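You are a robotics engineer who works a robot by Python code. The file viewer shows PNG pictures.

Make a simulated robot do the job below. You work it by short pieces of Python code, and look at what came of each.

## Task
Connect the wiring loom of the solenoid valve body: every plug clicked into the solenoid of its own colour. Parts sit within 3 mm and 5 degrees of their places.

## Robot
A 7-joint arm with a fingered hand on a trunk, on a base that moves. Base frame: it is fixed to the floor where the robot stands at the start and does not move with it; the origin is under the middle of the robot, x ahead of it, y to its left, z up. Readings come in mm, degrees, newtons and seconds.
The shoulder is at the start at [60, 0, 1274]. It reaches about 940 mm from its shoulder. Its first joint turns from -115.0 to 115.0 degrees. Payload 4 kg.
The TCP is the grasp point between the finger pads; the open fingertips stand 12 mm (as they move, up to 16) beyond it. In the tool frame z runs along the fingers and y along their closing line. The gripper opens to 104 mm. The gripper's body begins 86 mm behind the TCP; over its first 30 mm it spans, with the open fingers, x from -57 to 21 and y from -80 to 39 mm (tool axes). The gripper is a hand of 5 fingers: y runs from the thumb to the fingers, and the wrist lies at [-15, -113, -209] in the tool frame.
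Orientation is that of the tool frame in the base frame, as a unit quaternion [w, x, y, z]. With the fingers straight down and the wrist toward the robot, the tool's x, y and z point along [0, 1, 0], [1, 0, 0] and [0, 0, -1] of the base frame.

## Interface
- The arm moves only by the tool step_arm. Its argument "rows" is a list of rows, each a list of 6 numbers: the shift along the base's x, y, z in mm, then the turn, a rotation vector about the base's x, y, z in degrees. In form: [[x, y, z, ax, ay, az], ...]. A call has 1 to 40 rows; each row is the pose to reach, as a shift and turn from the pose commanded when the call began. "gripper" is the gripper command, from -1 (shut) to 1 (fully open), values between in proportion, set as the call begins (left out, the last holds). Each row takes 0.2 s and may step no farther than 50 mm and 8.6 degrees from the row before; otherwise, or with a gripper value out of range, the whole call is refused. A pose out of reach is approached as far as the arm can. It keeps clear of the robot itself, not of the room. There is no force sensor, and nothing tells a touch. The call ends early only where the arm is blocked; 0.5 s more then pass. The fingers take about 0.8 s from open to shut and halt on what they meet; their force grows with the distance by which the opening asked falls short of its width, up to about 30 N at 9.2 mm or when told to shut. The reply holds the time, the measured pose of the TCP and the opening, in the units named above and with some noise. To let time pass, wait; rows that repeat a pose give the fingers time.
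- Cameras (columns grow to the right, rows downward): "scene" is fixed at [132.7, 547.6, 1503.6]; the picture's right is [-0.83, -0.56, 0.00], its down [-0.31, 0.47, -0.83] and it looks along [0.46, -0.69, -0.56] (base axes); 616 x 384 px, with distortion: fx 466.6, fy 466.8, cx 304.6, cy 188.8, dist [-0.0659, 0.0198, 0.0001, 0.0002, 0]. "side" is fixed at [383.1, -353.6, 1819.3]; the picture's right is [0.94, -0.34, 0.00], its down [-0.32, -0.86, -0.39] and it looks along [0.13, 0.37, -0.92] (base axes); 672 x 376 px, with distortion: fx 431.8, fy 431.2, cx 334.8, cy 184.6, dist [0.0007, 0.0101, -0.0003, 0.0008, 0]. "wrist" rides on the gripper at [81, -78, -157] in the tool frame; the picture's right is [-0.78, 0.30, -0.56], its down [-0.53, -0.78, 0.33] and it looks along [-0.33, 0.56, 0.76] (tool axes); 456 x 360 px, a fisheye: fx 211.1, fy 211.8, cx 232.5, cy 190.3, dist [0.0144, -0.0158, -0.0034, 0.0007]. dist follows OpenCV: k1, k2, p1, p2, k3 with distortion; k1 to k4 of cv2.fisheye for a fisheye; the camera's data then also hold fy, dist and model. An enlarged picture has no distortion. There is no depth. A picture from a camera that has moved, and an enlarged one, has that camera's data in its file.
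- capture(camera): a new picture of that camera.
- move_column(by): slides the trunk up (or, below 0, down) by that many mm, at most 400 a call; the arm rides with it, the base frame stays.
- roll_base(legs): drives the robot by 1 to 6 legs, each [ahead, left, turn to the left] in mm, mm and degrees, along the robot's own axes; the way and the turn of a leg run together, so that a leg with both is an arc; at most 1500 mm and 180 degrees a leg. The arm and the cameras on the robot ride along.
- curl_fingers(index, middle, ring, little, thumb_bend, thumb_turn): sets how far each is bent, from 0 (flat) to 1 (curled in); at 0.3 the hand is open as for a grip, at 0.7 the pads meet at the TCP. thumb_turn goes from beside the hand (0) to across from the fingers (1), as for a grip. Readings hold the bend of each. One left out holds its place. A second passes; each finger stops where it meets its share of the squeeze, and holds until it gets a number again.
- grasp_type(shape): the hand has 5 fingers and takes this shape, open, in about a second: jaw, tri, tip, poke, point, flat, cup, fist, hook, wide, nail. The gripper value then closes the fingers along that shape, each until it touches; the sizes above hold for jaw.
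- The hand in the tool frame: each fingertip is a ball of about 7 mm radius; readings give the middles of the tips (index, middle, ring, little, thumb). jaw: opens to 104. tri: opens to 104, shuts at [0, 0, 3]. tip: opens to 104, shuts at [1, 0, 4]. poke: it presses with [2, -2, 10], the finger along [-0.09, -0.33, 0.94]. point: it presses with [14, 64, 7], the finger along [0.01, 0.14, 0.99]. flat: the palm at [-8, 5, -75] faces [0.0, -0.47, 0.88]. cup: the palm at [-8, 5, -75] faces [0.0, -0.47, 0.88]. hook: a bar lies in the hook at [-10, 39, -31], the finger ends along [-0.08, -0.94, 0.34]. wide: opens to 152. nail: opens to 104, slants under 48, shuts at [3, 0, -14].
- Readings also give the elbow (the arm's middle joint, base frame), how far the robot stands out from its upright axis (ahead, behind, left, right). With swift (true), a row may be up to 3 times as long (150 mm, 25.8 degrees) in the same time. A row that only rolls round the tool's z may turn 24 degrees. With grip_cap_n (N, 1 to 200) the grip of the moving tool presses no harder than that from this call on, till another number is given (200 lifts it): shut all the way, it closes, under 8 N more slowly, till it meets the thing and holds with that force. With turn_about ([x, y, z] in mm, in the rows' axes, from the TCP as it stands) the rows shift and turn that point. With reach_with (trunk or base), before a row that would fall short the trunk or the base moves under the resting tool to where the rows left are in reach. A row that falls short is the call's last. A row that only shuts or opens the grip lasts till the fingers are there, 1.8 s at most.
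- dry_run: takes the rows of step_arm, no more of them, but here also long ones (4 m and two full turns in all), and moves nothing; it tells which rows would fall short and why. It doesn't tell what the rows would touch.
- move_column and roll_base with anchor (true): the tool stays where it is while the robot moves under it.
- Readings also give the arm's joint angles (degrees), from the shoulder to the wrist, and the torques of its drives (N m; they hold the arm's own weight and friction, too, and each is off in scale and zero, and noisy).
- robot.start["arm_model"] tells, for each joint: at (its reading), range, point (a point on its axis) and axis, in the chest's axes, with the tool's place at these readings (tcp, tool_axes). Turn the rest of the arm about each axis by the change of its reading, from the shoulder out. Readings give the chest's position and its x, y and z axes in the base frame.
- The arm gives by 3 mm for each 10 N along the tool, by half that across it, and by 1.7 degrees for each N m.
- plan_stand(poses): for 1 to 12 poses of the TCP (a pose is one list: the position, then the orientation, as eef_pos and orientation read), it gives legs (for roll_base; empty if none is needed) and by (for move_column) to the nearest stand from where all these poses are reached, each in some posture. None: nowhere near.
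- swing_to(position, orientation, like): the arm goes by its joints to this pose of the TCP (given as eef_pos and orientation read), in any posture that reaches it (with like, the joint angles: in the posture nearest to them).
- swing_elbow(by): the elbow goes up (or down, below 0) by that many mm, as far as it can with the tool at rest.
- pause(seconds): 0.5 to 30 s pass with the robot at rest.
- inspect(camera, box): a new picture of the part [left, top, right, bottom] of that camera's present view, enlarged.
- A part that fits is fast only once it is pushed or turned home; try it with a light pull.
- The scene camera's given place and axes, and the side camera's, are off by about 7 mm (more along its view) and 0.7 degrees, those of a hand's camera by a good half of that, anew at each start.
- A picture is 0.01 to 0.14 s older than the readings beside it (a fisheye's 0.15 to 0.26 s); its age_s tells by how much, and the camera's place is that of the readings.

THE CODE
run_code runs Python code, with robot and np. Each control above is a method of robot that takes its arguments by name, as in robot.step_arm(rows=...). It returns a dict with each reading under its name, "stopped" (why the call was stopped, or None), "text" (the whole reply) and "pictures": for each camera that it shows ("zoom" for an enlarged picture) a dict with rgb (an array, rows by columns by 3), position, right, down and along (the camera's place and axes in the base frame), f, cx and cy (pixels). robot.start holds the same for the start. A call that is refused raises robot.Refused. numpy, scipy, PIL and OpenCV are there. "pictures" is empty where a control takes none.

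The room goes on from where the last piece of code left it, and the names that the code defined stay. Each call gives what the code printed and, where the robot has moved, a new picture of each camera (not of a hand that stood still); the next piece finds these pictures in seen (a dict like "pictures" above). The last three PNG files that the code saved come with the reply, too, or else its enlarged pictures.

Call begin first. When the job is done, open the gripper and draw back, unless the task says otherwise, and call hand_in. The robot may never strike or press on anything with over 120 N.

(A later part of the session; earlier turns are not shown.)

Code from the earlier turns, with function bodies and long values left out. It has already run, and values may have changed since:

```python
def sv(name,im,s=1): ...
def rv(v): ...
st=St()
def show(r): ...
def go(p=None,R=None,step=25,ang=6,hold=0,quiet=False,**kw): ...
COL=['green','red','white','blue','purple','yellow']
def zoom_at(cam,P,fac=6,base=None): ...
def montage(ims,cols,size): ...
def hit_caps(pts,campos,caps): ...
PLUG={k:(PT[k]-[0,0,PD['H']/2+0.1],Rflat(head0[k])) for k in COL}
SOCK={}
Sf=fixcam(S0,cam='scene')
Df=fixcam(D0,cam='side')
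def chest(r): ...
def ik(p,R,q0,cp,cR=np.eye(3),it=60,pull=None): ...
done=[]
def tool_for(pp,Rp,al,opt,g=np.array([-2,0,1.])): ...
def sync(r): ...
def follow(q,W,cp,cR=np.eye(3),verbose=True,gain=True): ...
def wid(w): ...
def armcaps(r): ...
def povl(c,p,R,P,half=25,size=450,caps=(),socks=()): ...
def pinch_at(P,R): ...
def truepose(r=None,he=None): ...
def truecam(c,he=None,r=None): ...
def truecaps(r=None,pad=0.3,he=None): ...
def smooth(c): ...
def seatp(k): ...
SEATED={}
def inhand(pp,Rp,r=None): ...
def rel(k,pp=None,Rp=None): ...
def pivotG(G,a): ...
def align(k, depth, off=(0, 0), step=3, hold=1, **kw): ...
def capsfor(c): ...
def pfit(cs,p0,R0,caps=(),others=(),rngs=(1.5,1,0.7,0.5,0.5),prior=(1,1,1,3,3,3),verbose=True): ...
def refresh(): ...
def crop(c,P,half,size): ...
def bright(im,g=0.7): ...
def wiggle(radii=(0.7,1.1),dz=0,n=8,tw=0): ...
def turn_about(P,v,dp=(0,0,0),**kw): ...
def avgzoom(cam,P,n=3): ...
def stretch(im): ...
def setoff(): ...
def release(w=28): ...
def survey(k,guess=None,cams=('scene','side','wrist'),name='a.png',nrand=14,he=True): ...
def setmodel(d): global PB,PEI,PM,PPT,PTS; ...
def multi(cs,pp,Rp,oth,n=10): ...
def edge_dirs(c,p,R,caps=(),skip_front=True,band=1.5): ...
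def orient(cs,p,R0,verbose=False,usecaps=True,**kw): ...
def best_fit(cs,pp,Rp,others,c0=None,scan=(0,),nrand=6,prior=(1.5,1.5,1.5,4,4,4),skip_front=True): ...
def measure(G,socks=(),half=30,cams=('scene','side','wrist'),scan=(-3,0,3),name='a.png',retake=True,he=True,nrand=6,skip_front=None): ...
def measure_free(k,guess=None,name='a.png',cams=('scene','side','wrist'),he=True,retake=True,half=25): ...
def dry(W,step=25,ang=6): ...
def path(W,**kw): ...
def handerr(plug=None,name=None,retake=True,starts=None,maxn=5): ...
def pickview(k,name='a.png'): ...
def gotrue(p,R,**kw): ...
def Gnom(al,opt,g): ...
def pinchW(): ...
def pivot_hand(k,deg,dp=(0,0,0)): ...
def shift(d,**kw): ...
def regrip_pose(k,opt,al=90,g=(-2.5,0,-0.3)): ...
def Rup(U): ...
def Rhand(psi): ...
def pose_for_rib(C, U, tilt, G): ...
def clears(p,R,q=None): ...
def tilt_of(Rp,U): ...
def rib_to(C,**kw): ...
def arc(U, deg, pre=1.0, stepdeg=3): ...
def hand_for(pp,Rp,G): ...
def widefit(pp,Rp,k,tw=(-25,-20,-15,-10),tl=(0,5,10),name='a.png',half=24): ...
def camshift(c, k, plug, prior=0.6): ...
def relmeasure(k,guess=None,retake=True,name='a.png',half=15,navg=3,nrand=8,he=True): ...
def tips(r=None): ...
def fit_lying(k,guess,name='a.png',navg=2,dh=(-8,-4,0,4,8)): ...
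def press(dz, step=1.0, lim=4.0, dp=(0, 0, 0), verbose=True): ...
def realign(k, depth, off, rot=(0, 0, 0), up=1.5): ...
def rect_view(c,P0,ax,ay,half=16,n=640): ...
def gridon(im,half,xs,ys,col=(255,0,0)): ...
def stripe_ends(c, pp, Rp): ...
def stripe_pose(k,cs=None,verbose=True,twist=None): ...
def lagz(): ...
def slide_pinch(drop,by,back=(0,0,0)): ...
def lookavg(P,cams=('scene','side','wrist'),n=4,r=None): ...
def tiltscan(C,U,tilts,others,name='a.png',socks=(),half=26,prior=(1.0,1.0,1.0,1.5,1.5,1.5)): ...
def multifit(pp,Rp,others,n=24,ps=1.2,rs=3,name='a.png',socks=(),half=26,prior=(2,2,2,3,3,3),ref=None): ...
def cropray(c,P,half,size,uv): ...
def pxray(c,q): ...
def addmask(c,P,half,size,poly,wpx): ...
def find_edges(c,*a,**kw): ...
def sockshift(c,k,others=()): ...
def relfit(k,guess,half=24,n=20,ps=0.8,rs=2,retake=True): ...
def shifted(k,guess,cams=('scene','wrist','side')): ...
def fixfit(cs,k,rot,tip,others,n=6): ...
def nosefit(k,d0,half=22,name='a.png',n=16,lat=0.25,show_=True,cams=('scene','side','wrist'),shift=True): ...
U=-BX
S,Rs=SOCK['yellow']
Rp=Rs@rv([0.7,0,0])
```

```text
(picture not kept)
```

```python
go(st.p+U*0.5,step=0.8,hold=1,quiet=True)
go(gripper=-1,grip_cap_n=14.5,hold=2,quiet=True)
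for i in range(3):
    r=wiggle((0.7,),dz=-1.2,tw=0.7);tips()
    F=np.array(r['fingertips'])
    if abs(F[0,0]-F[4,0])>5 or lagz()>6.5: print('pause');break
dd=972.3-st.last['eef_pos'][2]+2.8
out=relmeasure('yellow',(S+Rs@[min(dd,7)-18.8,0,0],Rs),half=17);stripe_pose('yellow',twist=0.5);tips()
```

```text
t 786.6 pos [726.2, -184.1, 971.5] dp [-0.35 -0.02  4.09] dR [-0.09  0.16 -0.14] w 15.4 q [33.5, 64.3, 17.0, 68.4, 28.9, 57.7, -130.8] stop None
786.6 [726.2, -184.1, 971.5] idx [-0.1, 14.7, 3.9] th [0.2, -12.6, 2.8] w 15.4 bend [0.63, 1.0, 1.0, 1.0, 0.66, 1.0]
t 788.8 pos [726.3, -184.7, 970.0] dp [-0.25 -0.62  3.79] dR [-0.07  0.05 -0.37] w 15.4 q [33.6, 64.5, 17.2, 68.5, 28.9, 57.4, -131.0] stop None
788.8 [726.3, -184.7, 970.0] idx [-0.1, 14.7, 3.9] th [0.2, -12.6, 2.8] w 15.4 bend [0.63, 1.0, 1.0, 1.0, 0.66, 1.0]
t 791.2 pos [726.2, -184.0, 968.8] dp [-0.35  0.08  3.79] dR [-0.09  0.16 -0.14] w 15.3 q [33.7, 64.6, 17.3, 68.4, 28.6, 57.5, -131.0] stop None
791.2 [726.2, -184.0, 968.8] idx [-0.1, 14.7, 3.9] th [0.2, -12.6, 2.8] w 15.3 bend [0.63, 1.0, 1.0, 1.0, 0.66, 1.0]
settled by [-0.27 -1.13  0.27]
hand err [ 2.08  0.02 -1.15 -0.03  0.   -0.22] sd [0.5  0.53 0.6 ] score 142 of [('blueP', 47), ('whiteP', 46), ('purpleP', 29), ('redP', 86), ('greenP', 51)] true-cmd [ 1.45 -1.02  2.92]
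scene shift [-0.04  0.17] n 76
wrist shift [-0.33 -0.02] n 51
edge fit 201 [122, 120]
nose tip in socket frame (depth, w, u) [ 6.1   0.05 -0.32] turn about (n,w,u) [-0.15 -1.75  0.81]
dir fit [-0.43 -2.11  0.76] sd [0.73 0.75 0.61]
mixed 199
nose tip in socket frame (depth, w, u) [ 6.13  0.04 -0.35] turn about (n,w,u) [-0.14 -1.75  0.8 ]
alpha 78.5 tool y in plug [-0.04 -1.   -0.02] index [ -1.4  -13.02   1.91] thumb [-1.22 14.28  2.96]
scene ends [[4.15, -16.36], [5.44, 0.37]] width 2.89 len 19.54
wrist ends [[9.86, -6.52], [-3.41, -3.9]] width 2.94 len 19.25
stripe fit rms 0.08 nose tip in socket frame (depth, w, u) [ 6.43  0.06 -0.52] turn about (n,w,u) [ 0.5  -1.47  0.62]
791.2 [725.9251492557613, -185.1250035740442, 969.0743895614801] idx [-0.1, 14.7, 3.9] th [0.2, -12.6, 2.8] w 15.3 bend [0.63, 1.0, 1.0, 1.0, 0.66, 1.0]
at 791 s; pictures: scene, wrist, side, a.png
```

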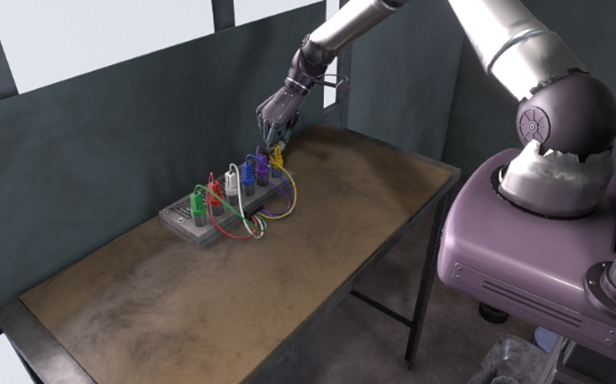

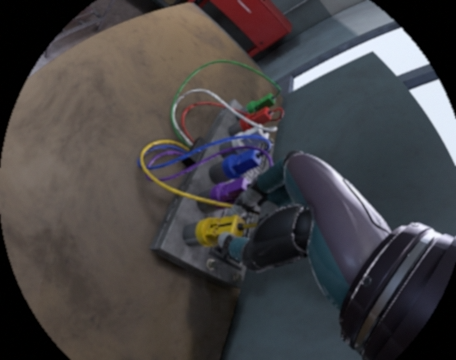

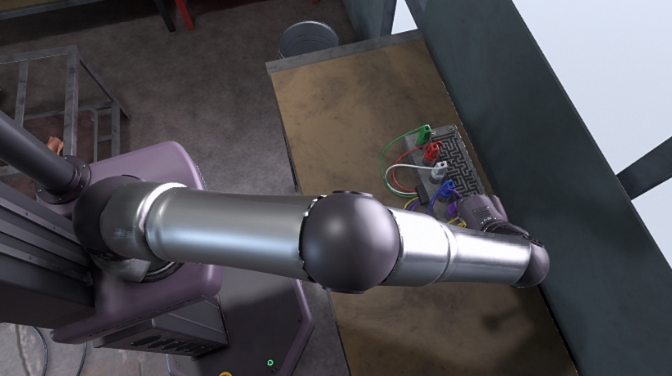

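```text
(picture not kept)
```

```python
go(st.p+U*0.5+Rs[:,1]*0.2,step=0.8,hold=1,quiet=True)
go(gripper=-1,grip_cap_n=18,hold=3,quiet=True);tips()
for i in range(5):
    r=wiggle((0.6,),dz=-1.4);tips()
    F=np.array(r['fingertips'])
    if abs(F[0,0]-F[4,0])>5 or lagz()>7.3: print('pause');break
st.he=np.r_[1.3,-1,0,0,0,0.];st.off=np.array([0.3,-1.7,lagz()])
out=relmeasure('yellow',(S+Rs@[7.5-18.8,0,0],Rs),half=17);stripe_pose('yellow',twist=0.5);tips()
```

```text
792.7 [725.9, -184.1, 968.5] idx [-0.1, 14.7, 3.9] th [-0.3, -11.5, 1.2] w 16.0 bend [0.63, 1.0, 1.0, 1.0, 0.66, 1.0]
t 794.9 pos [726.6, -184.3, 967.6] dp [ 0.56 -0.06  3.99] dR [ 0.01  0.04 -0.01] w 16.1 q [33.1, 64.6, 16.2, 68.5, 29.9, 57.7, -131.9] stop None
794.9 [726.6, -184.3, 967.6] idx [0.9, 14.9, 4.3] th [-0.3, -11.5, 1.2] w 16.1 bend [0.63, 1.0, 1.0, 1.0, 0.66, 1.0]
t 797.2 pos [726.6, -184.4, 967.3] dp [ 0.56 -0.16  5.09] dR [ 0.01  0.04 -0.01] w 16.1 q [33.1, 64.7, 16.2, 68.3, 29.9, 57.8, -131.9] stop None
797.2 [726.6, -184.4, 967.3] idx [0.9, 14.9, 4.3] th [-1.2, -11.7, 2.5] w 16.1 bend [0.64, 1.0, 1.0, 1.0, 0.66, 1.0]
t 799.5 pos [725.1, -183.0, 965.3] dp [-0.94  1.24  4.49] dR [ 0.12 -0.08 -0.01] w 16.1 q [33.2, 64.8, 16.3, 68.3, 29.9, 57.7, -132.0] stop None
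799.5 [725.1, -183.0, 965.3] idx [1.9, 15.2, 3.1] th [-1.2, -11.7, 2.5] w 16.1 bend [0.64, 1.0, 1.0, 1.0, 0.66, 1.0]
t 801.8 pos [725.2, -183.0, 965.1] dp [-0.84  1.24  5.69] dR [ 0.12 -0.08 -0.01] w 16.4 q [33.2, 64.9, 16.3, 68.2, 29.9, 57.7, -132.0] stop None
801.8 [725.2, -183.0, 965.1] idx [1.9, 15.2, 3.1] th [-1.2, -11.7, 2.5] w 16.4 bend [0.64, 1.0, 1.0, 1.0, 0.65, 1.0]
t 804.1 pos [726.0, -183.8, 964.5] dp [-0.04  0.44  6.49] dR [ 0.12 -0.08 -0.01] w 16.7 q [33.2, 65.0, 16.4, 68.2, 29.8, 57.6, -132.0] stop None
804.1 [726.0, -183.8, 964.5] idx [1.9, 15.2, 3.1] th [-1.2, -11.7, 2.5] w 16.7 bend [0.64, 1.0, 1.0, 1.0, 0.65, 1.0]
settled by [-0.88 -0.81  2.79]
hand err [ 1.46 -0.78 -1.38  0.04 -0.   -0.19] sd [0.6  0.73 0.64] score 127 of [('blueP', 45), ('whiteP', 46), ('redP', 94), ('greenP', 57)] true-cmd [ 0.54 -1.15  7.9 ]
scene shift [0.13 0.01] n 57
wrist shift [-0.15  0.25] n 48
edge fit 184 [117, 111]
nose tip in socket frame (depth, w, u) [ 7.38  0.23 -0.36] turn about (n,w,u) [0.34 0.22 0.48]
dir fit [-1.46 -0.22  0.15] sd [0.72 0.76 0.63]
mixed 185
nose tip in socket frame (depth, w, u) [ 7.41  0.23 -0.37] turn about (n,w,u) [0.33 0.23 0.47]
alpha 80.2 tool y in plug [-0.04 -1.   -0.01] index [ -1.19 -13.44   4.87] thumb [-1.17 13.51  2.18]
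scene ends [[5.12, -14.8], [5.82, 1.81]] width 2.88 len 19.53
wrist ends [[8.36, -6.56], [-4.62, -3.75]] width 2.99 len 19.30
stripe fit rms 0.07 nose tip in socket frame (depth, w, u) [ 7.78  0.11 -0.46] turn about (n,w,u) [0.5  0.28 0.1 ]
804.1 [725.1203600771253, -184.6084949802978, 967.2895694298765] idx [1.9, 15.2, 3.1] th [-1.2, -11.7, 2.5] w 16.7 bend [0.64, 1.0, 1.0, 1.0, 0.65, 1.0]
at 804 s; pictures: scene, wrist, side, a.png
```

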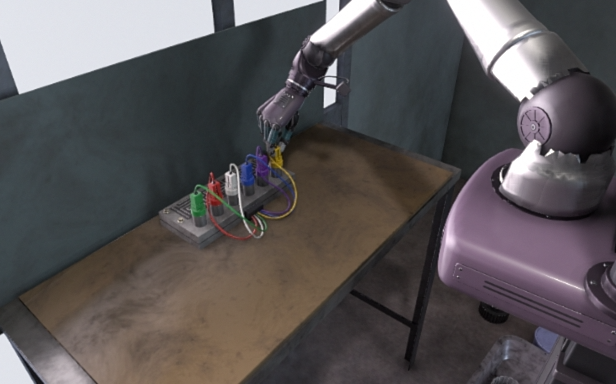

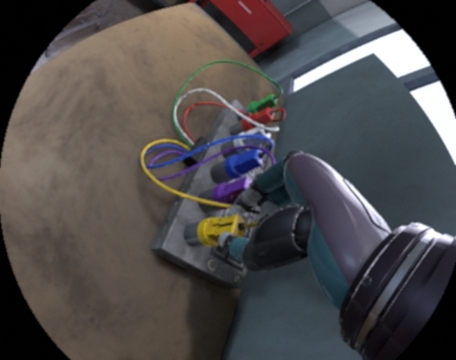

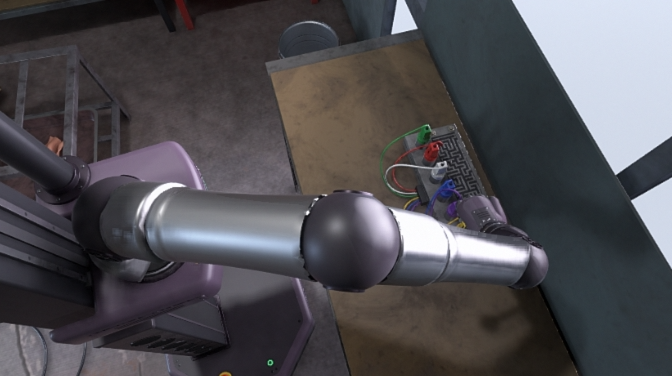

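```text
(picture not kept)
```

```python
go(st.p+[0,0,7.3],step=1.5,hold=2);tips()
release(26)
st.he=np.r_[1.3,-1,0,0,0,0.];st.off=np.array([0.3,-1.5,0.3])
out=relmeasure('yellow',(S+Rs@[7.5-18.8,0,0],Rs),half=17);stripe_pose('yellow',twist=0.5);tips()
```

```text
t 805.6 pos [725.6, -185.1, 966.6] dp [-0.44 -0.86  1.29] dR [ 0.03  0.16 -0.13] w 16.1 q [33.2, 64.6, 16.3, 68.5, 29.7, 57.7, -131.8] stop None
805.6 [725.6, -185.1, 966.6] idx [1.9, 15.2, 3.1] th [0.0, -12.6, 2.6] w 16.1 bend [0.64, 1.0, 1.0, 1.0, 0.65, 1.0]
soft [-0.6, 15.7, 4.2] [-0.1, -13.9, 2.8] 14.6
open [0.7, 20.6, 3.6] [-0.3, -20.4, 2.8] 25.9
settled by [-0.1  -0.81 -1.54]
hand err [ 0.72 -0.18  1.46  0.07 -0.01 -0.06] sd [0.6  0.76 0.67] score 127 of [('blueP', 37), ('whiteP', 44), ('redP', 93), ('greenP', 58)] true-cmd [ 0.48 -0.95 -0.09]
scene shift [0.11 0.12] n 59
wrist shift [-0.21  0.44] n 45
edge fit 215 [146, 136]
nose tip in socket frame (depth, w, u) [ 7.19  0.22 -0.33] turn about (n,w,u) [0.14 0.51 0.43]
dir fit [-1.51 -0.16  0.05] sd [0.53 0.48 0.38]
mixed 215
nose tip in socket frame (depth, w, u) [ 7.2   0.22 -0.34] turn about (n,w,u) [0.14 0.51 0.43]
alpha 80.8 tool y in plug [-0.04 -1.   -0.01] index [ -0.15 -19.04   3.49] thumb [ 0.44 21.98  3.14]
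scene ends [[5.25, -14.86], [5.84, 1.75]] width 2.88 len 19.50
wrist ends [[8.24, -6.49], [-4.61, -3.72]] width 2.99 len 19.30
stripe fit rms 0.07 nose tip in socket frame (depth, w, u) [ 7.69  0.11 -0.49] turn about (n,w,u) [ 0.5   0.48 -0.14]
811.5 [725.7973218921675, -185.01042326528307, 963.7627494676059] idx [0.7, 20.6, 3.6] th [-0.3, -20.4, 2.8] w 25.9 bend [0.6, 0.93, 0.95, 0.96, 0.6, 1.0]
at 812 s; pictures: scene, wrist, side, a.png
```

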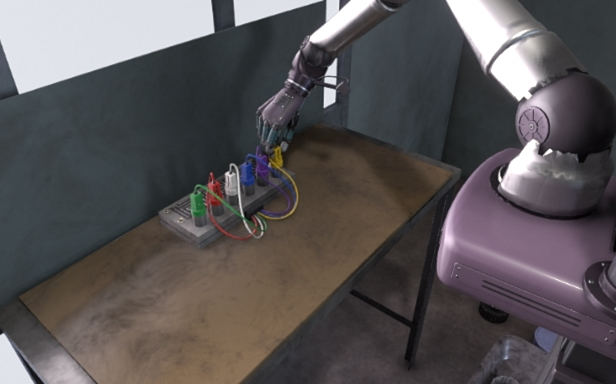

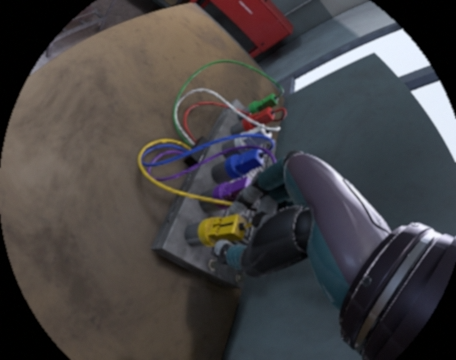

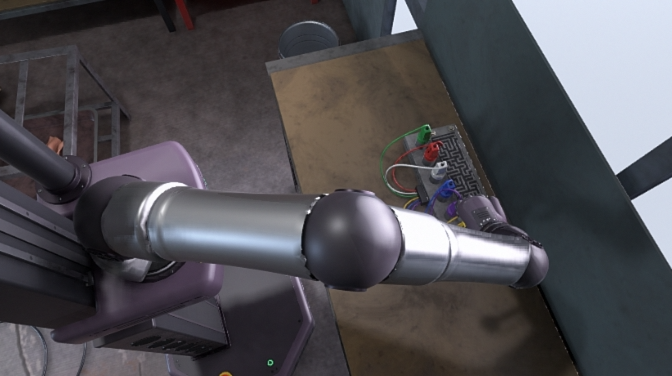

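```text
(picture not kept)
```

```python
SEATED['yellow']=(S+Rs@[7.5-18.8,0,0],Rs.copy());done.append('yellow')
go(st.p+[0,0,25],step=5,quiet=True)
c1=zoom_at('scene',np.array([720,-150,970.]),5,Sf)
go(st.p+[-5,0,60],step=12,quiet=True)
W=[(st.p,st.R),(np.array([640,-190,1080.]),Rhand(60)),(np.array([560,-330,1080.]),Rhand(20))]
cp,cR=chest(st.last);follow(np.array(st.last['joint angles']),W,cp,cR)
c2=zoom_at('scene',np.array([720,-70,950.]),3.5,Sf)
```

```text
[ 640. -190. 1080.] [  35.   39.    9.   93.   40.   54. -113.] clear (87.6, 'purple', 5) margin 47 maxstep 3
[ 560. -330. 1080.] [  47.   32.   -0.  105.   56.   42. -111.] clear (131.2, 'yellow', 5) margin 47 maxstep 3
at 815 s; pictures: scene, wrist, side, 2540_zoom.png, 2542_zoom.png
```

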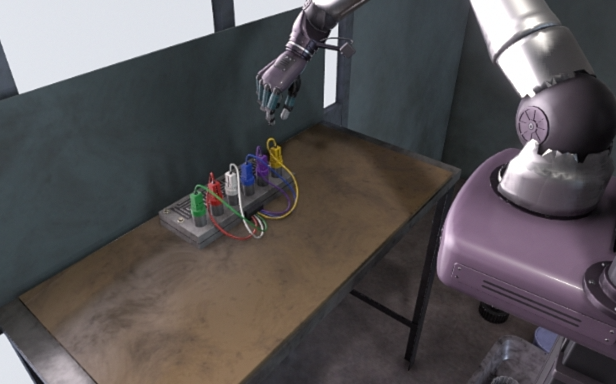

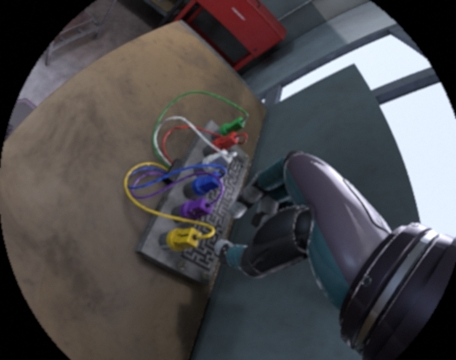

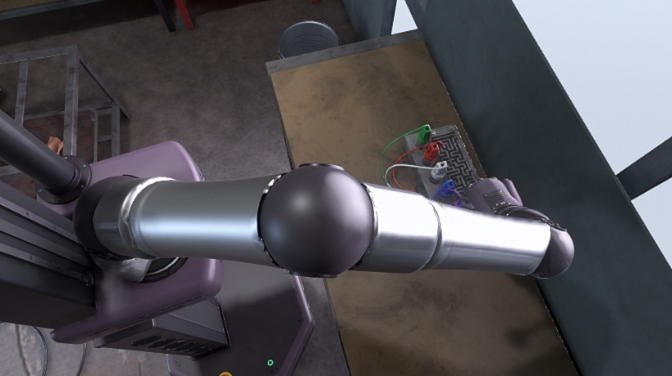

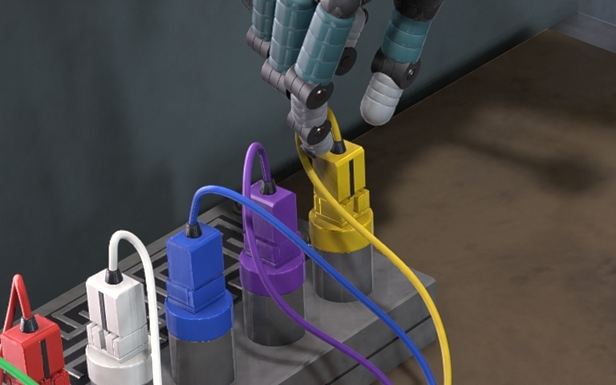

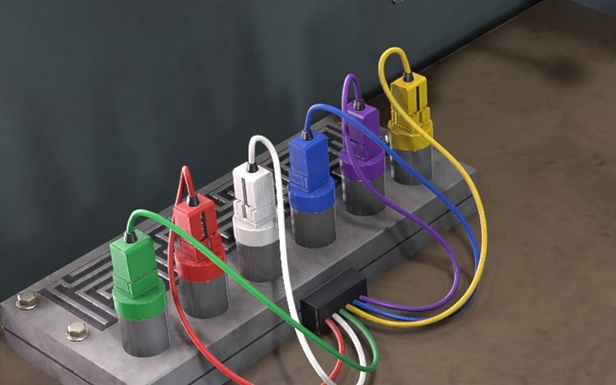

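```python
W=[(st.p,st.R),(np.array([640,-150,1090.]),Rhand(75)),(np.array([560,60,1100.]),Rhand(80)),(np.array([500,200,1120.]),Rhand(90))]
follow(np.array(st.last['joint angles']),W,cp,cR)
path(W[1:],step=25,ang=6)
refresh()
P6=[SOCK[k][0] for k in COL]
for C_ in (Sf,Df): print(hit_caps(np.array(P6)+[0,0,10],C_['position'],armcaps(st.last)))
print(COL)
```

```text
[ 640. -150. 1090.] [  31.   40.   11.   90.   35.   61. -117.] clear (88.4, 'purple', 5) margin 46 maxstep 3
[ 560.   60. 1100.] [   9.   26.   13.  113.   47.   44. -112.] clear (147.6, 'purple', 5) margin 39 maxstep 3
[ 500.  200. 1120.] [ -13.   22.   13.  113.   49.   39. -102.] clear (210.8, 'green', 15) margin 38 maxstep 3
t 816.1 pos [640.0, -149.6, 1089.7] dp [ 0.   0.4 -0.3] dR [-0.18  0.37 -0.17] w 26.1 q [33.1, 40.2, 14.2, 89.6, 32.0, 60.1, -114.9] stop None
t 819.2 pos [559.2, 59.1, 1101.1] dp [-0.8 -0.9  1.1] dR [-0.44  0.27 -0.44] w 26.1 q [18.0, 26.7, 24.2, 112.4, 40.0, 41.0, -106.8] stop None
t 821.2 pos [499.8, 200.2, 1119.9] dp [-0.2  0.2 -0.1] dR [-0.23  0.11 -0.23] w 26.1 q [1.9, 24.3, 31.0, 113.1, 38.1, 34.8, -94.2] stop None
settled by [ 0.38 -0.91 -0.29]
[False False False False False False]
[False False False False False False]
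['green', 'red', 'white', 'blue', 'purple', 'yellow']
at 821 s; pictures: scene, wrist, side
```

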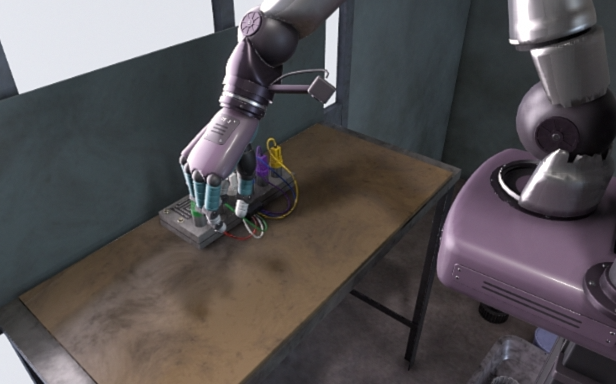

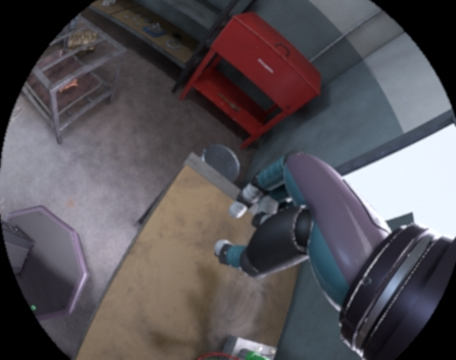

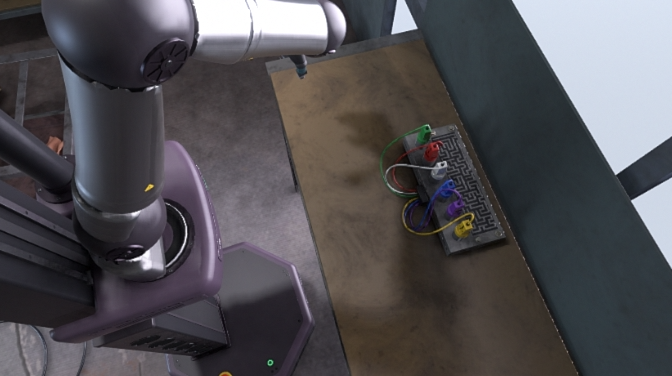

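```python
def avgraw(cam,P,n=4): return smooth(avgzoom(cam,P,n))
SD={k:avgraw('side',SOCK[k][0]+[0,0,8]) for k in COL}
path([(np.array([470,30,1120.]),Rhand(90))],step=25,ang=6)
refresh()
SC={k:avgraw('scene',SOCK[k][0]+[0,0,8]) for k in COL}
_cf=capsfor
capsfor=lambda c:[]
ims=[];ims2=[];FIN={}
try:
    for k in COL:
        print('==',k);st.cs=[SC[k],SD[k]]
        res=nosefit(k,7.5,cams=('scene','side'),name=None,n=10);FIN[k]=res[0][1]
        pp,Rp=st.plug
        ims.append(crop(SC[k],SOCK[k][0]+[0,0,7],22,620));ims2.append(povl(SD[k],pp,Rp,SOCK[k][0]+[0,0,9],22,620,[],(k,)))
finally: capsfor=_cf
sv('a.png',montage(ims,3,620));sv('b.png',montage(ims2,3,620))
```

```text
t 823.2 pos [469.3, 31.4, 1119.6] dp [-0.7  1.4 -0.4] dR [-0.   -0.   -0.34] w 26.1 q [27.8, 15.0, 27.4, 124.9, 40.9, 50.2, -119.8] stop None
settled by [ 0.32 -2.35  0.82]
== green
scene shift [-0.19  0.1 ] n 29
side shift [-0.08 -0.19] n 23
score 170 depth,w,u [ 7.76 -0.07  0.03] turn [-1.51 -0.96 -0.16] pinch [-161.53  -34.27 -273.  ]
score 163 depth,w,u [ 7.9  -0.07 -0.  ] turn [-0.97 -0.6   0.11] pinch [-160.12  -36.04 -273.75]
score 157 depth,w,u [ 7.95 -0.08  0.03] turn [ 0.64 -0.96 -0.08] pinch [-161.76  -44.3  -271.52]
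== red
scene shift [-0.24 -0.4 ] n 59
side shift [-0.08 -0.06] n 37
score 238 depth,w,u [ 7.54  0.04 -0.08] turn [ 1.38 -0.38 -0.51] pinch [-154.94   -0.88  276.22]
score 225 depth,w,u [ 7.52  0.07 -0.12] turn [1.09 0.37 0.21] pinch [-158.56   -0.15  273.94]
score 225 depth,w,u [ 7.73  0.03 -0.11] turn [ 1.05 -0.33 -0.4 ] pinch [-155.4    -2.12  276.07]
score 224 depth,w,u [ 7.36  0.12 -0.1 ] turn [1.44 0.54 0.54] pinch [-159.24    2.48  273.35]
score 221 depth,w,u [ 7.73  0.06 -0.11] turn [ 0.66 -0.34 -0.17] pinch [-155.36   -3.37  276.08]
score 215 depth,w,u [ 7.75  0.1  -0.16] turn [0.52 0.25 0.34] pinch [-158.25   -2.47  274.32]
score 210 depth,w,u [ 7.6   0.16 -0.14] turn [1.32 1.02 0.95] pinch [-161.77    3.15  271.88]
score 196 depth,w,u [ 8.37  0.01 -0.05] turn [-2.8  -1.62  1.16] pinch [-150.05  -15.98  279.27]
== white
scene shift [-0.19  0.03] n 58
side shift [-0.16  0.05] n 17
score 181 depth,w,u [ 7.26  0.12 -0.04] turn [-0.95 -0.68  0.41] pinch [-153.92  274.98   59.63]
score 176 depth,w,u [ 8.29  0.1  -0.08] turn [-0.92  0.35 -0.57] pinch [-160.61  272.06   56.38]
score 176 depth,w,u [ 7.29  0.05 -0.09] turn [ 0.91 -0.32 -1.18] pinch [-161.89  271.91   49.7 ]
score 176 depth,w,u [ 8.26  0.09 -0.06] turn [-1.11  0.34 -0.6 ] pinch [-160.7   271.79   57.29]
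score 176 depth,w,u [ 7.36  0.06 -0.06] turn [-0.81 -0.44 -0.16] pinch [-156.98  273.46   58.23]
score 175 depth,w,u [ 8.23  0.1  -0.07] turn [-1.03  0.34 -0.59] pinch [-160.64  271.89   56.88]
score 157 depth,w,u [ 7.8   0.05 -0.11] turn [-0.93  1.09 -0.74] pinch [-161.63  271.57   54.14]
score 149 depth,w,u [7.86 0.04 0.07] turn [4.51 0.34 1.14] pinch [-151.83  281.48   29.96]
== blue
scene shift [-0.18 -0.19] n 37
side shift [-0.62  0.87] n 11
score 152 depth,w,u [6.93 0.07 0.06] turn [-0.9   0.78  0.21] pinch [-152.09  104.91 -275.52]
score 149 depth,w,u [6.86 0.06 0.04] turn [-0.34  0.72  0.26] pinch [-152.2   102.36 -276.34]
score 134 depth,w,u [7.03 0.04 0.  ] turn [1.48 0.12 0.22] pinch [-155.35   93.51 -277.58]
score 110 depth,w,u [ 5.95 -0.05  0.01] turn [-2.14 -0.12  2.62] pinch [-150.78  118.11 -270.29]
score 106 depth,w,u [ 7.64  0.01 -0.03] turn [ 0.32 -0.79 -0.33] pinch [-161.26   97.44 -272.79]
== purple
scene shift [-0.27 -0.17] n 25
side shift [0.3  0.04] n 45
score 154 depth,w,u [ 7.84  0.02 -0.23] turn [-1.44  0.98  0.74] pinch [-158.02 -268.55 -156.67]
score 153 depth,w,u [ 6.6  -0.11 -0.12] turn [-1.39  1.51  1.32] pinch [-158.07 -266.78 -158.12]
score 152 depth,w,u [ 7.86  0.03 -0.25] turn [-1.33  1.01  0.63] pinch [-157.47 -269.2  -156.2 ]
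score 141 depth,w,u [ 7.65  0.03 -0.18] turn [-0.99  0.46  0.96] pinch [-160.26 -269.12 -152.97]
score 136 depth,w,u [ 7.61  0.02 -0.15] turn [ 0.64 -0.19  0.18] pinch [-158.25 -275.72 -143.2 ]
score 130 depth,w,u [ 7.84 -0.07 -0.23] turn [-1.6   0.58 -1.01] pinch [-150.75 -273.37 -156.21]
== yellow
scene shift [-0.15 -0.12] n 61
side shift [0.31 0.07] n 38
score 218 depth,w,u [ 7.12 -0.06 -0.15] turn [ 0.06  0.64 -0.36] pinch [-158.22 -194.81  272.95]
score 213 depth,w,u [ 7.14 -0.09 -0.15] turn [-0.76  0.9  -0.51] pinch [-158.94 -199.15  269.32]
score 209 depth,w,u [ 7.12 -0.02 -0.1 ] turn [0.62 0.67 0.29] pinch [-160.55 -190.18  274.68]
score 207 depth,w,u [ 7.29 -0.14 -0.13] turn [-1.47 -0.02  0.01] pinch [-156.49 -200.88  269.69]
score 207 depth,w,u [ 7.22  0.   -0.11] turn [-1.89  1.24 -0.36] pinch [-161.1  -204.07  264.24]
score 207 depth,w,u [ 7.17 -0.16 -0.15] turn [-2.81  1.71 -0.63] pinch [-162.18 -208.99  259.5 ]
score 199 depth,w,u [ 7.72  0.02 -0.1 ] turn [0.05 0.13 0.04] pinch [-157.75 -193.74  274.41]
score 190 depth,w,u [ 7.14 -0.16  0.08] turn [-1.29 -1.57 -0.36] pinch [-147.66 -201.16  274.71]
at 823 s; pictures: scene, wrist, side, a.png, b.png
```

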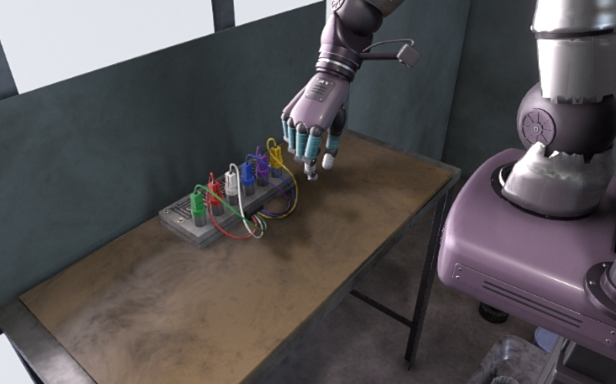

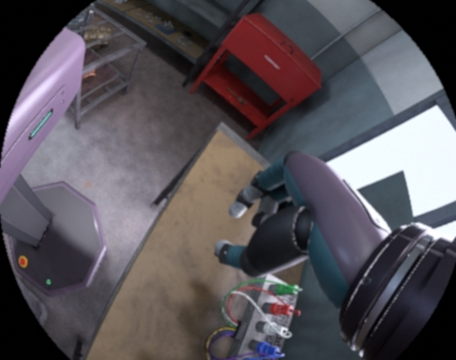

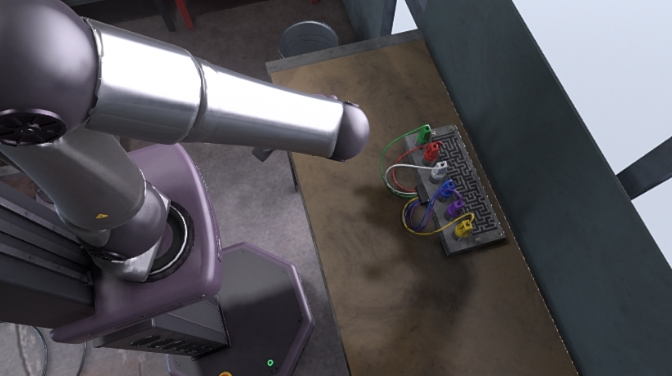

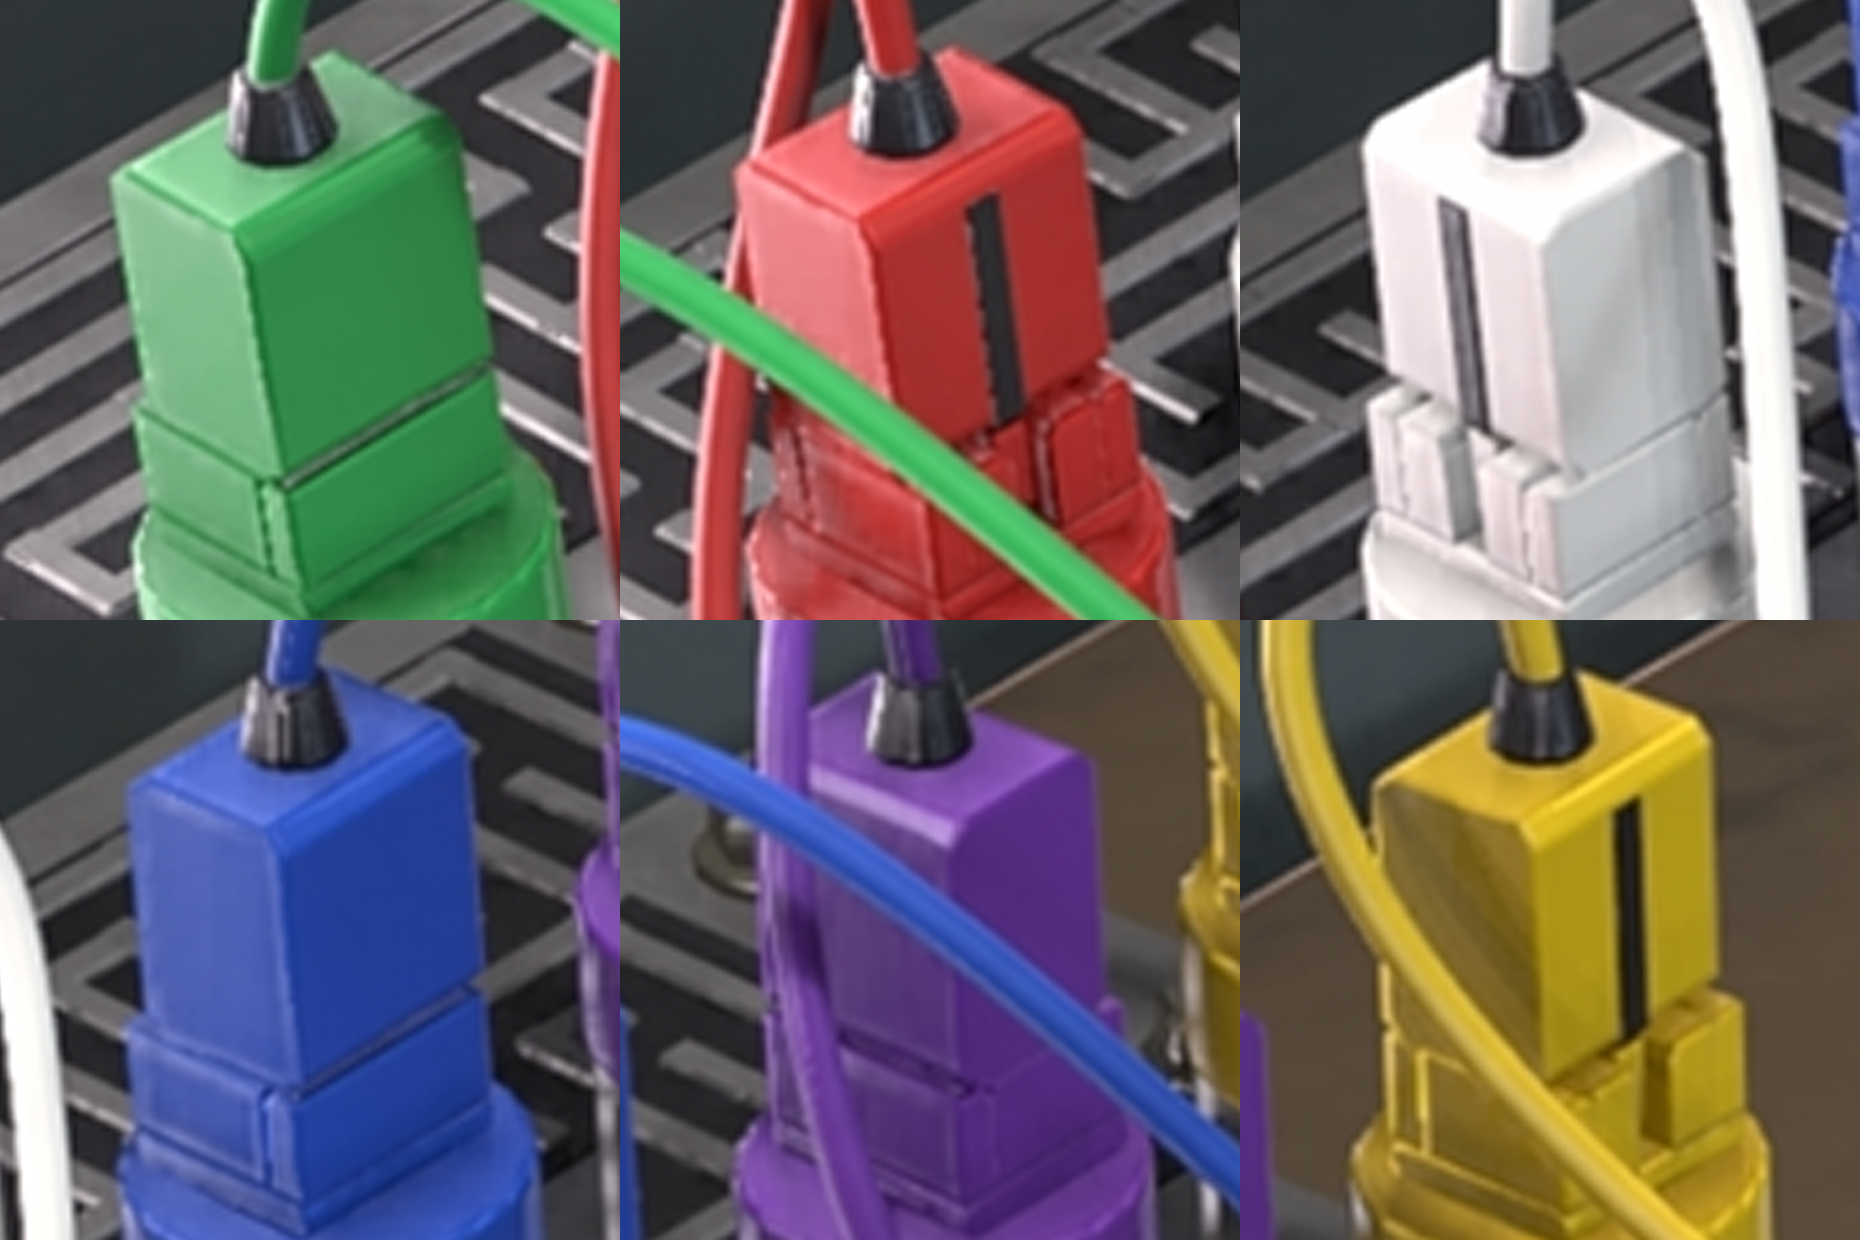

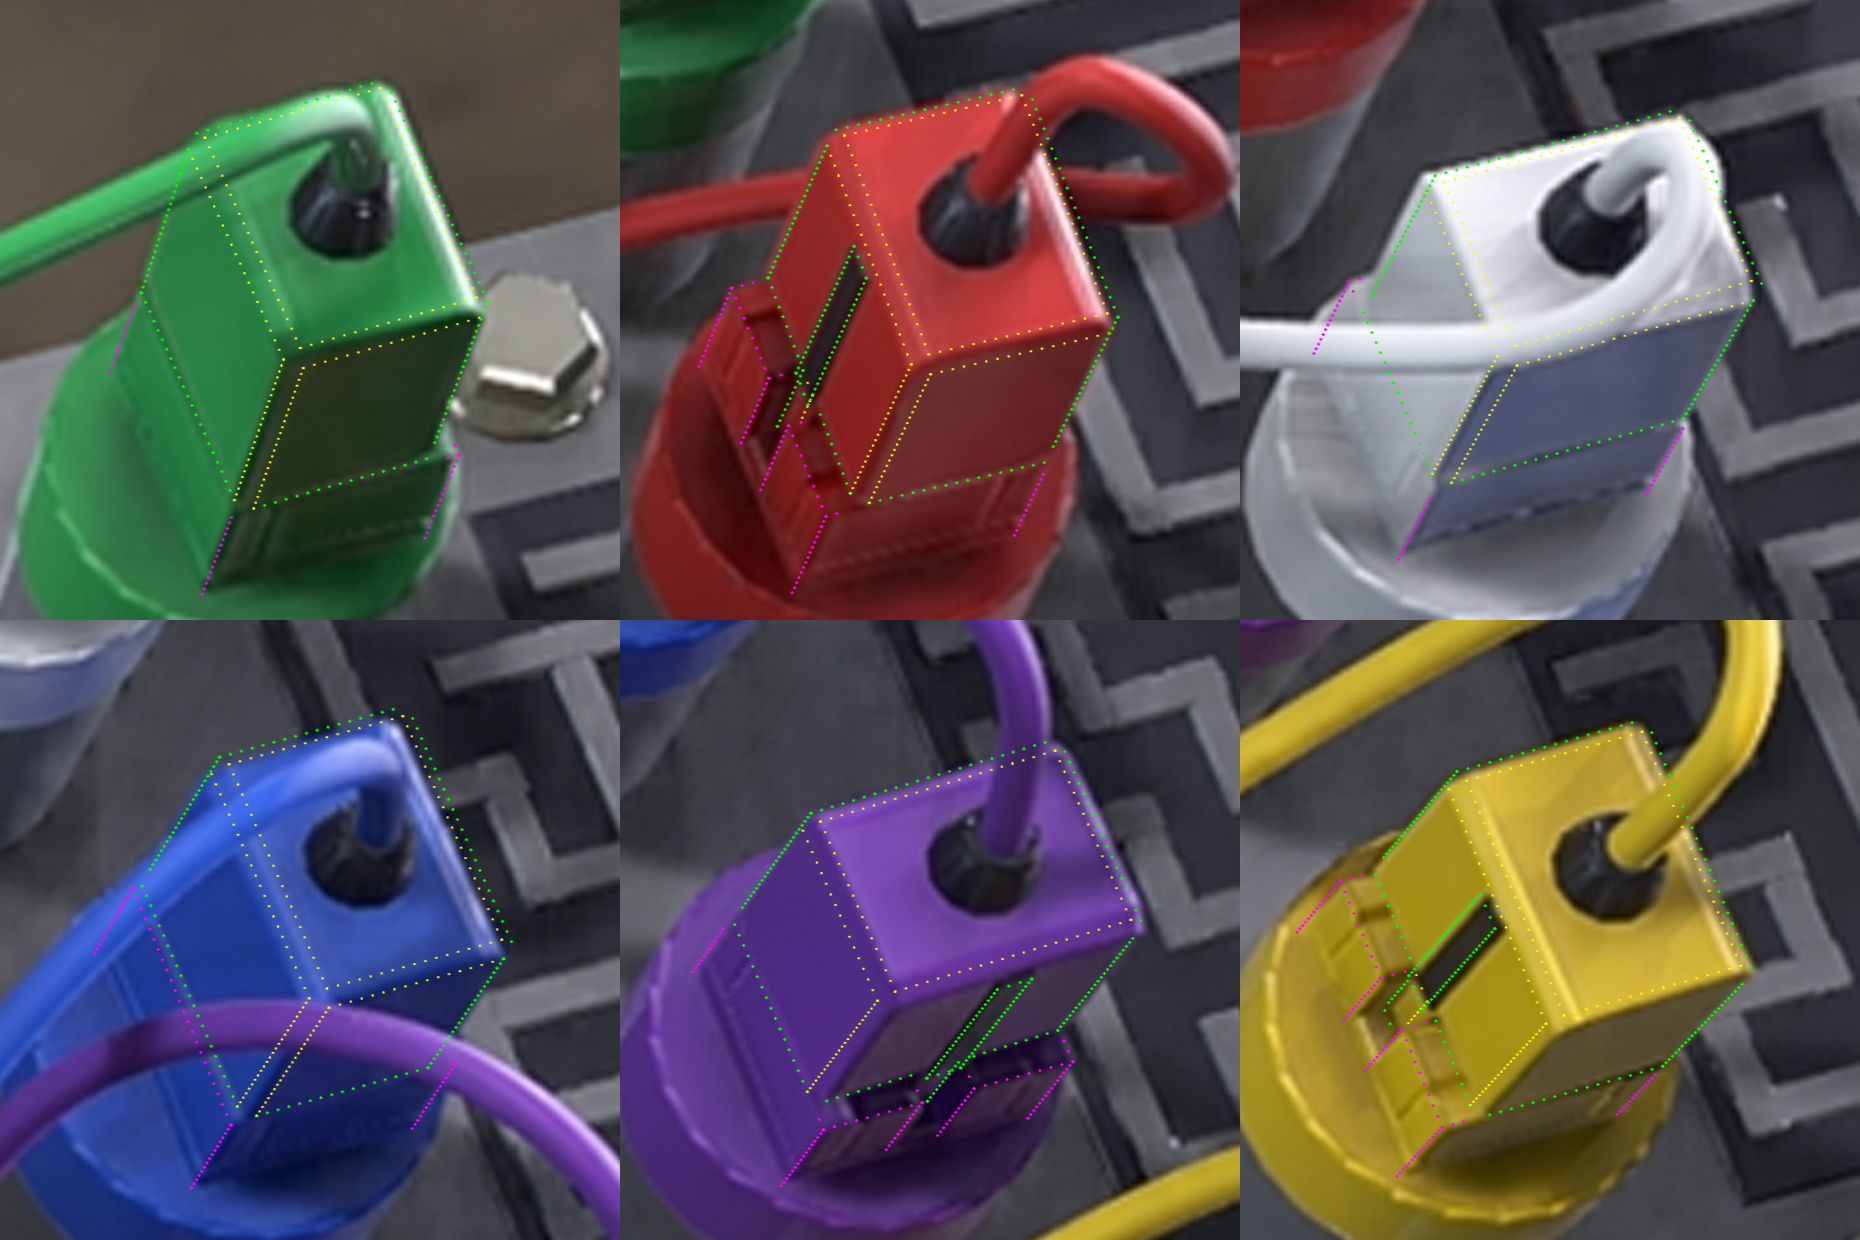

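```python
k='green';S,Rs=SOCK['green']
ppg,Rpg=S+Rs@[7.6-18.8,0,0],Rs@rv([-1.0,0,0])
rg=tool_for(ppg,Rpg,87,'B',g=np.array([-3.5,0,0.]))
W=[(st.p,st.R),(np.array([560,20,1110.]),Rhand(30)),(np.array([660,30,1090.]),Rhand(-35)),(rg[0]+[-20,0,90],rg[1]),(rg[0]+[0,0,45],rg[1]),rg]
q=follow(np.array(st.last['joint angles']),W,cp,cR)
print(clears(*rg,q))
q=follow(ik(st.p,st.R,np.array(st.last['joint angles']),cp-[0,0,220],cR)[0],W,cp-[0,0,220],cR)
```

```text
[ 560.   20. 1110.] [  7.  13.  12. 128.  69.  14. -91.] clear (205.2, 'red', 5) margin 24 maxstep 3
[ 660.   30. 1090.] [-71.  57. -72. 106.  46.  30.  22.] clear (129.7, 'red', 5) margin 24 maxstep 11
[ 727.   50. 1059.] [-47.  70. -57.  60.  17.  80.  99.] clear (43.4, 'board', 26) margin 24 maxstep 11
[ 747.   50. 1014.] [-41.  73. -46.  54.  11.  78. 105.] clear (23.0, 'board', 26) margin 24 maxstep 11
[747.  50. 969.] [-38.  76. -38.  53.   5.  75. 111.] clear (2.3, 'red', 5) margin 24 maxstep 11
{'table': (110, 5), 'body': (69, 5), 'grom': (110, 5), 'board': (23, 26), 'green': (9, 5), 'red': (2, 5), 'white': (45, 6), 'blue': (87, 7), 'purple': (132, 7), 'yellow': (179, 7)}
[ 560.   20. 1110.] [ 20.  -8.  21. 107.  26.  49. -40.] clear (205.2, 'red', 5) margin 9 maxstep 5
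[ 660.   30. 1090.] [ -8.  13.  16.  90. -40.  62.  72.] clear (129.7, 'red', 5) margin 9 maxstep 8
[ 727.   50. 1059.] [-22.  47.   1.  44. -34. 107. 110.] clear (43.4, 'board', 26) margin 8 maxstep 8
[ 747.   50. 1014.] [-22.  52.   1.  43. -33. 104. 111.] clear (23.0, 'board', 26) margin 8 maxstep 8
[747.  50. 969.] [-22.  53.   1.  48. -33.  98. 115.] clear (2.3, 'red', 5) margin 8 maxstep 8
at 823 s; pictures: none, as the robot has not moved
```

```python
path([(np.array([640,0,1100.]),Rhand(80))],step=25,ang=6)
r=robot.move_column(by=-200,anchor=True);sync(r);show(r)
cp,cR=chest(st.last)
W=[(st.p,st.R),(np.array([670,10,1090.]),Rhand(20)),(np.array([680,30,1090.]),Rhand(-40)),(rg[0]+[-20,0,90],rg[1]),(rg[0]+[-1.8,2.3,40],rg[1])]
q=follow(np.array(st.last['joint angles']),W,cp,cR)
go(gripper=wid(27),hold=1,quiet=True)
path(W[1:],step=20,ang=6)
st.off=np.array([1.8,-2.3,0.]);st.he=np.zeros(6)
PLUG['green']=(ppg,Rpg)
G=pickview('green');tips()
```

```text
t 825.1 pos [639.5, -0.6, 1100.5] dp [-0.5 -0.6  0.5] dR [-0.33  0.14 -0.21] w 26.1 q [19.9, 36.1, 19.3, 95.8, 33.4, 50.8, -105.9] stop None
t 828.6 pos [639.5, -0.2, 1100.1] dp [0. 0. 0.] dR [0. 0. 0.] w 26.1 q [19.0, 21.3, 18.1, 80.8, 30.8, 75.5, -89.0] stop None
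[ 670.   10. 1090.] [ -3.  10.   0.  96.  15.  39. -25.] clear (126.8, 'red', 5) margin 28 maxstep 7
[ 680.   30. 1090.] [-29.  17.  -9.  87. -34.  60.  73.] clear (124.0, 'red', 5) margin 28 maxstep 8
[ 727.   50. 1059.] [-26.  47.  -9.  46. -27. 103. 109.] clear (43.4, 'board', 26) margin 12 maxstep 8
[ 745.   52. 1009.] [-25.  52.  -7.  45. -28. 100. 112.] clear (25.0, 'board', 26) margin 12 maxstep 8
t 831.7 pos [670.1, 9.6, 1089.4] dp [ 0.1 -0.4 -0.6] dR [ 0.25 -0.04  0.36] w 26.3 q [3.5, 10.4, 7.8, 95.8, 13.9, 38.9, -24.5] stop None
t 834.6 pos [680.3, 30.8, 1089.2] dp [ 0.3  0.8 -0.8] dR [ 0.15 -0.06  0.31] w 26.3 q [-26.6, 17.3, -7.1, 87.1, -34.4, 60.1, 73.5] stop None
t 836.9 pos [726.7, 50.4, 1059.1] dp [-0.48  0.59  0.19] dR [-0.2  -0.24  0.12] w 26.3 q [-28.5, 47.2, -14.3, 47.2, -23.7, 101.9, 107.6] stop None
t 838.1 pos [745.3, 54.6, 1008.3] dp [-0.08  2.49 -0.61] dR [-0.2  -0.13  0.12] w 26.3 q [-27.8, 52.5, -14.1, 46.2, -22.6, 98.2, 109.6] stop None
settled by [ 1.01 -3.27 -0.69]
hand err [ 0.12  0.63  0.87 -0.12  0.02 -0.06] sd [0.31 0.27 0.53] score 240 of [('greenP', 86), ('redP', 65), ('whiteP', 86), ('blueP', 74), ('purpleP', 73)] true-cmd [ 1.05 -0.15 -0.43]
alpha 87.1 tool y in plug [-0.01 -1.    0.  ] index [-43.04 -19.32  -1.74] thumb [-43.78  21.49  -1.45]
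838.1 [746.3134702688183, 51.3270348789743, 1007.6102772806581] idx [-0.6, 20.4, 3.8] th [-0.3, -20.4, 2.8] w 26.3 bend [0.59, 0.93, 0.95, 0.96, 0.6, 1.0]
at 838 s; pictures: scene, wrist, side, a.png
```

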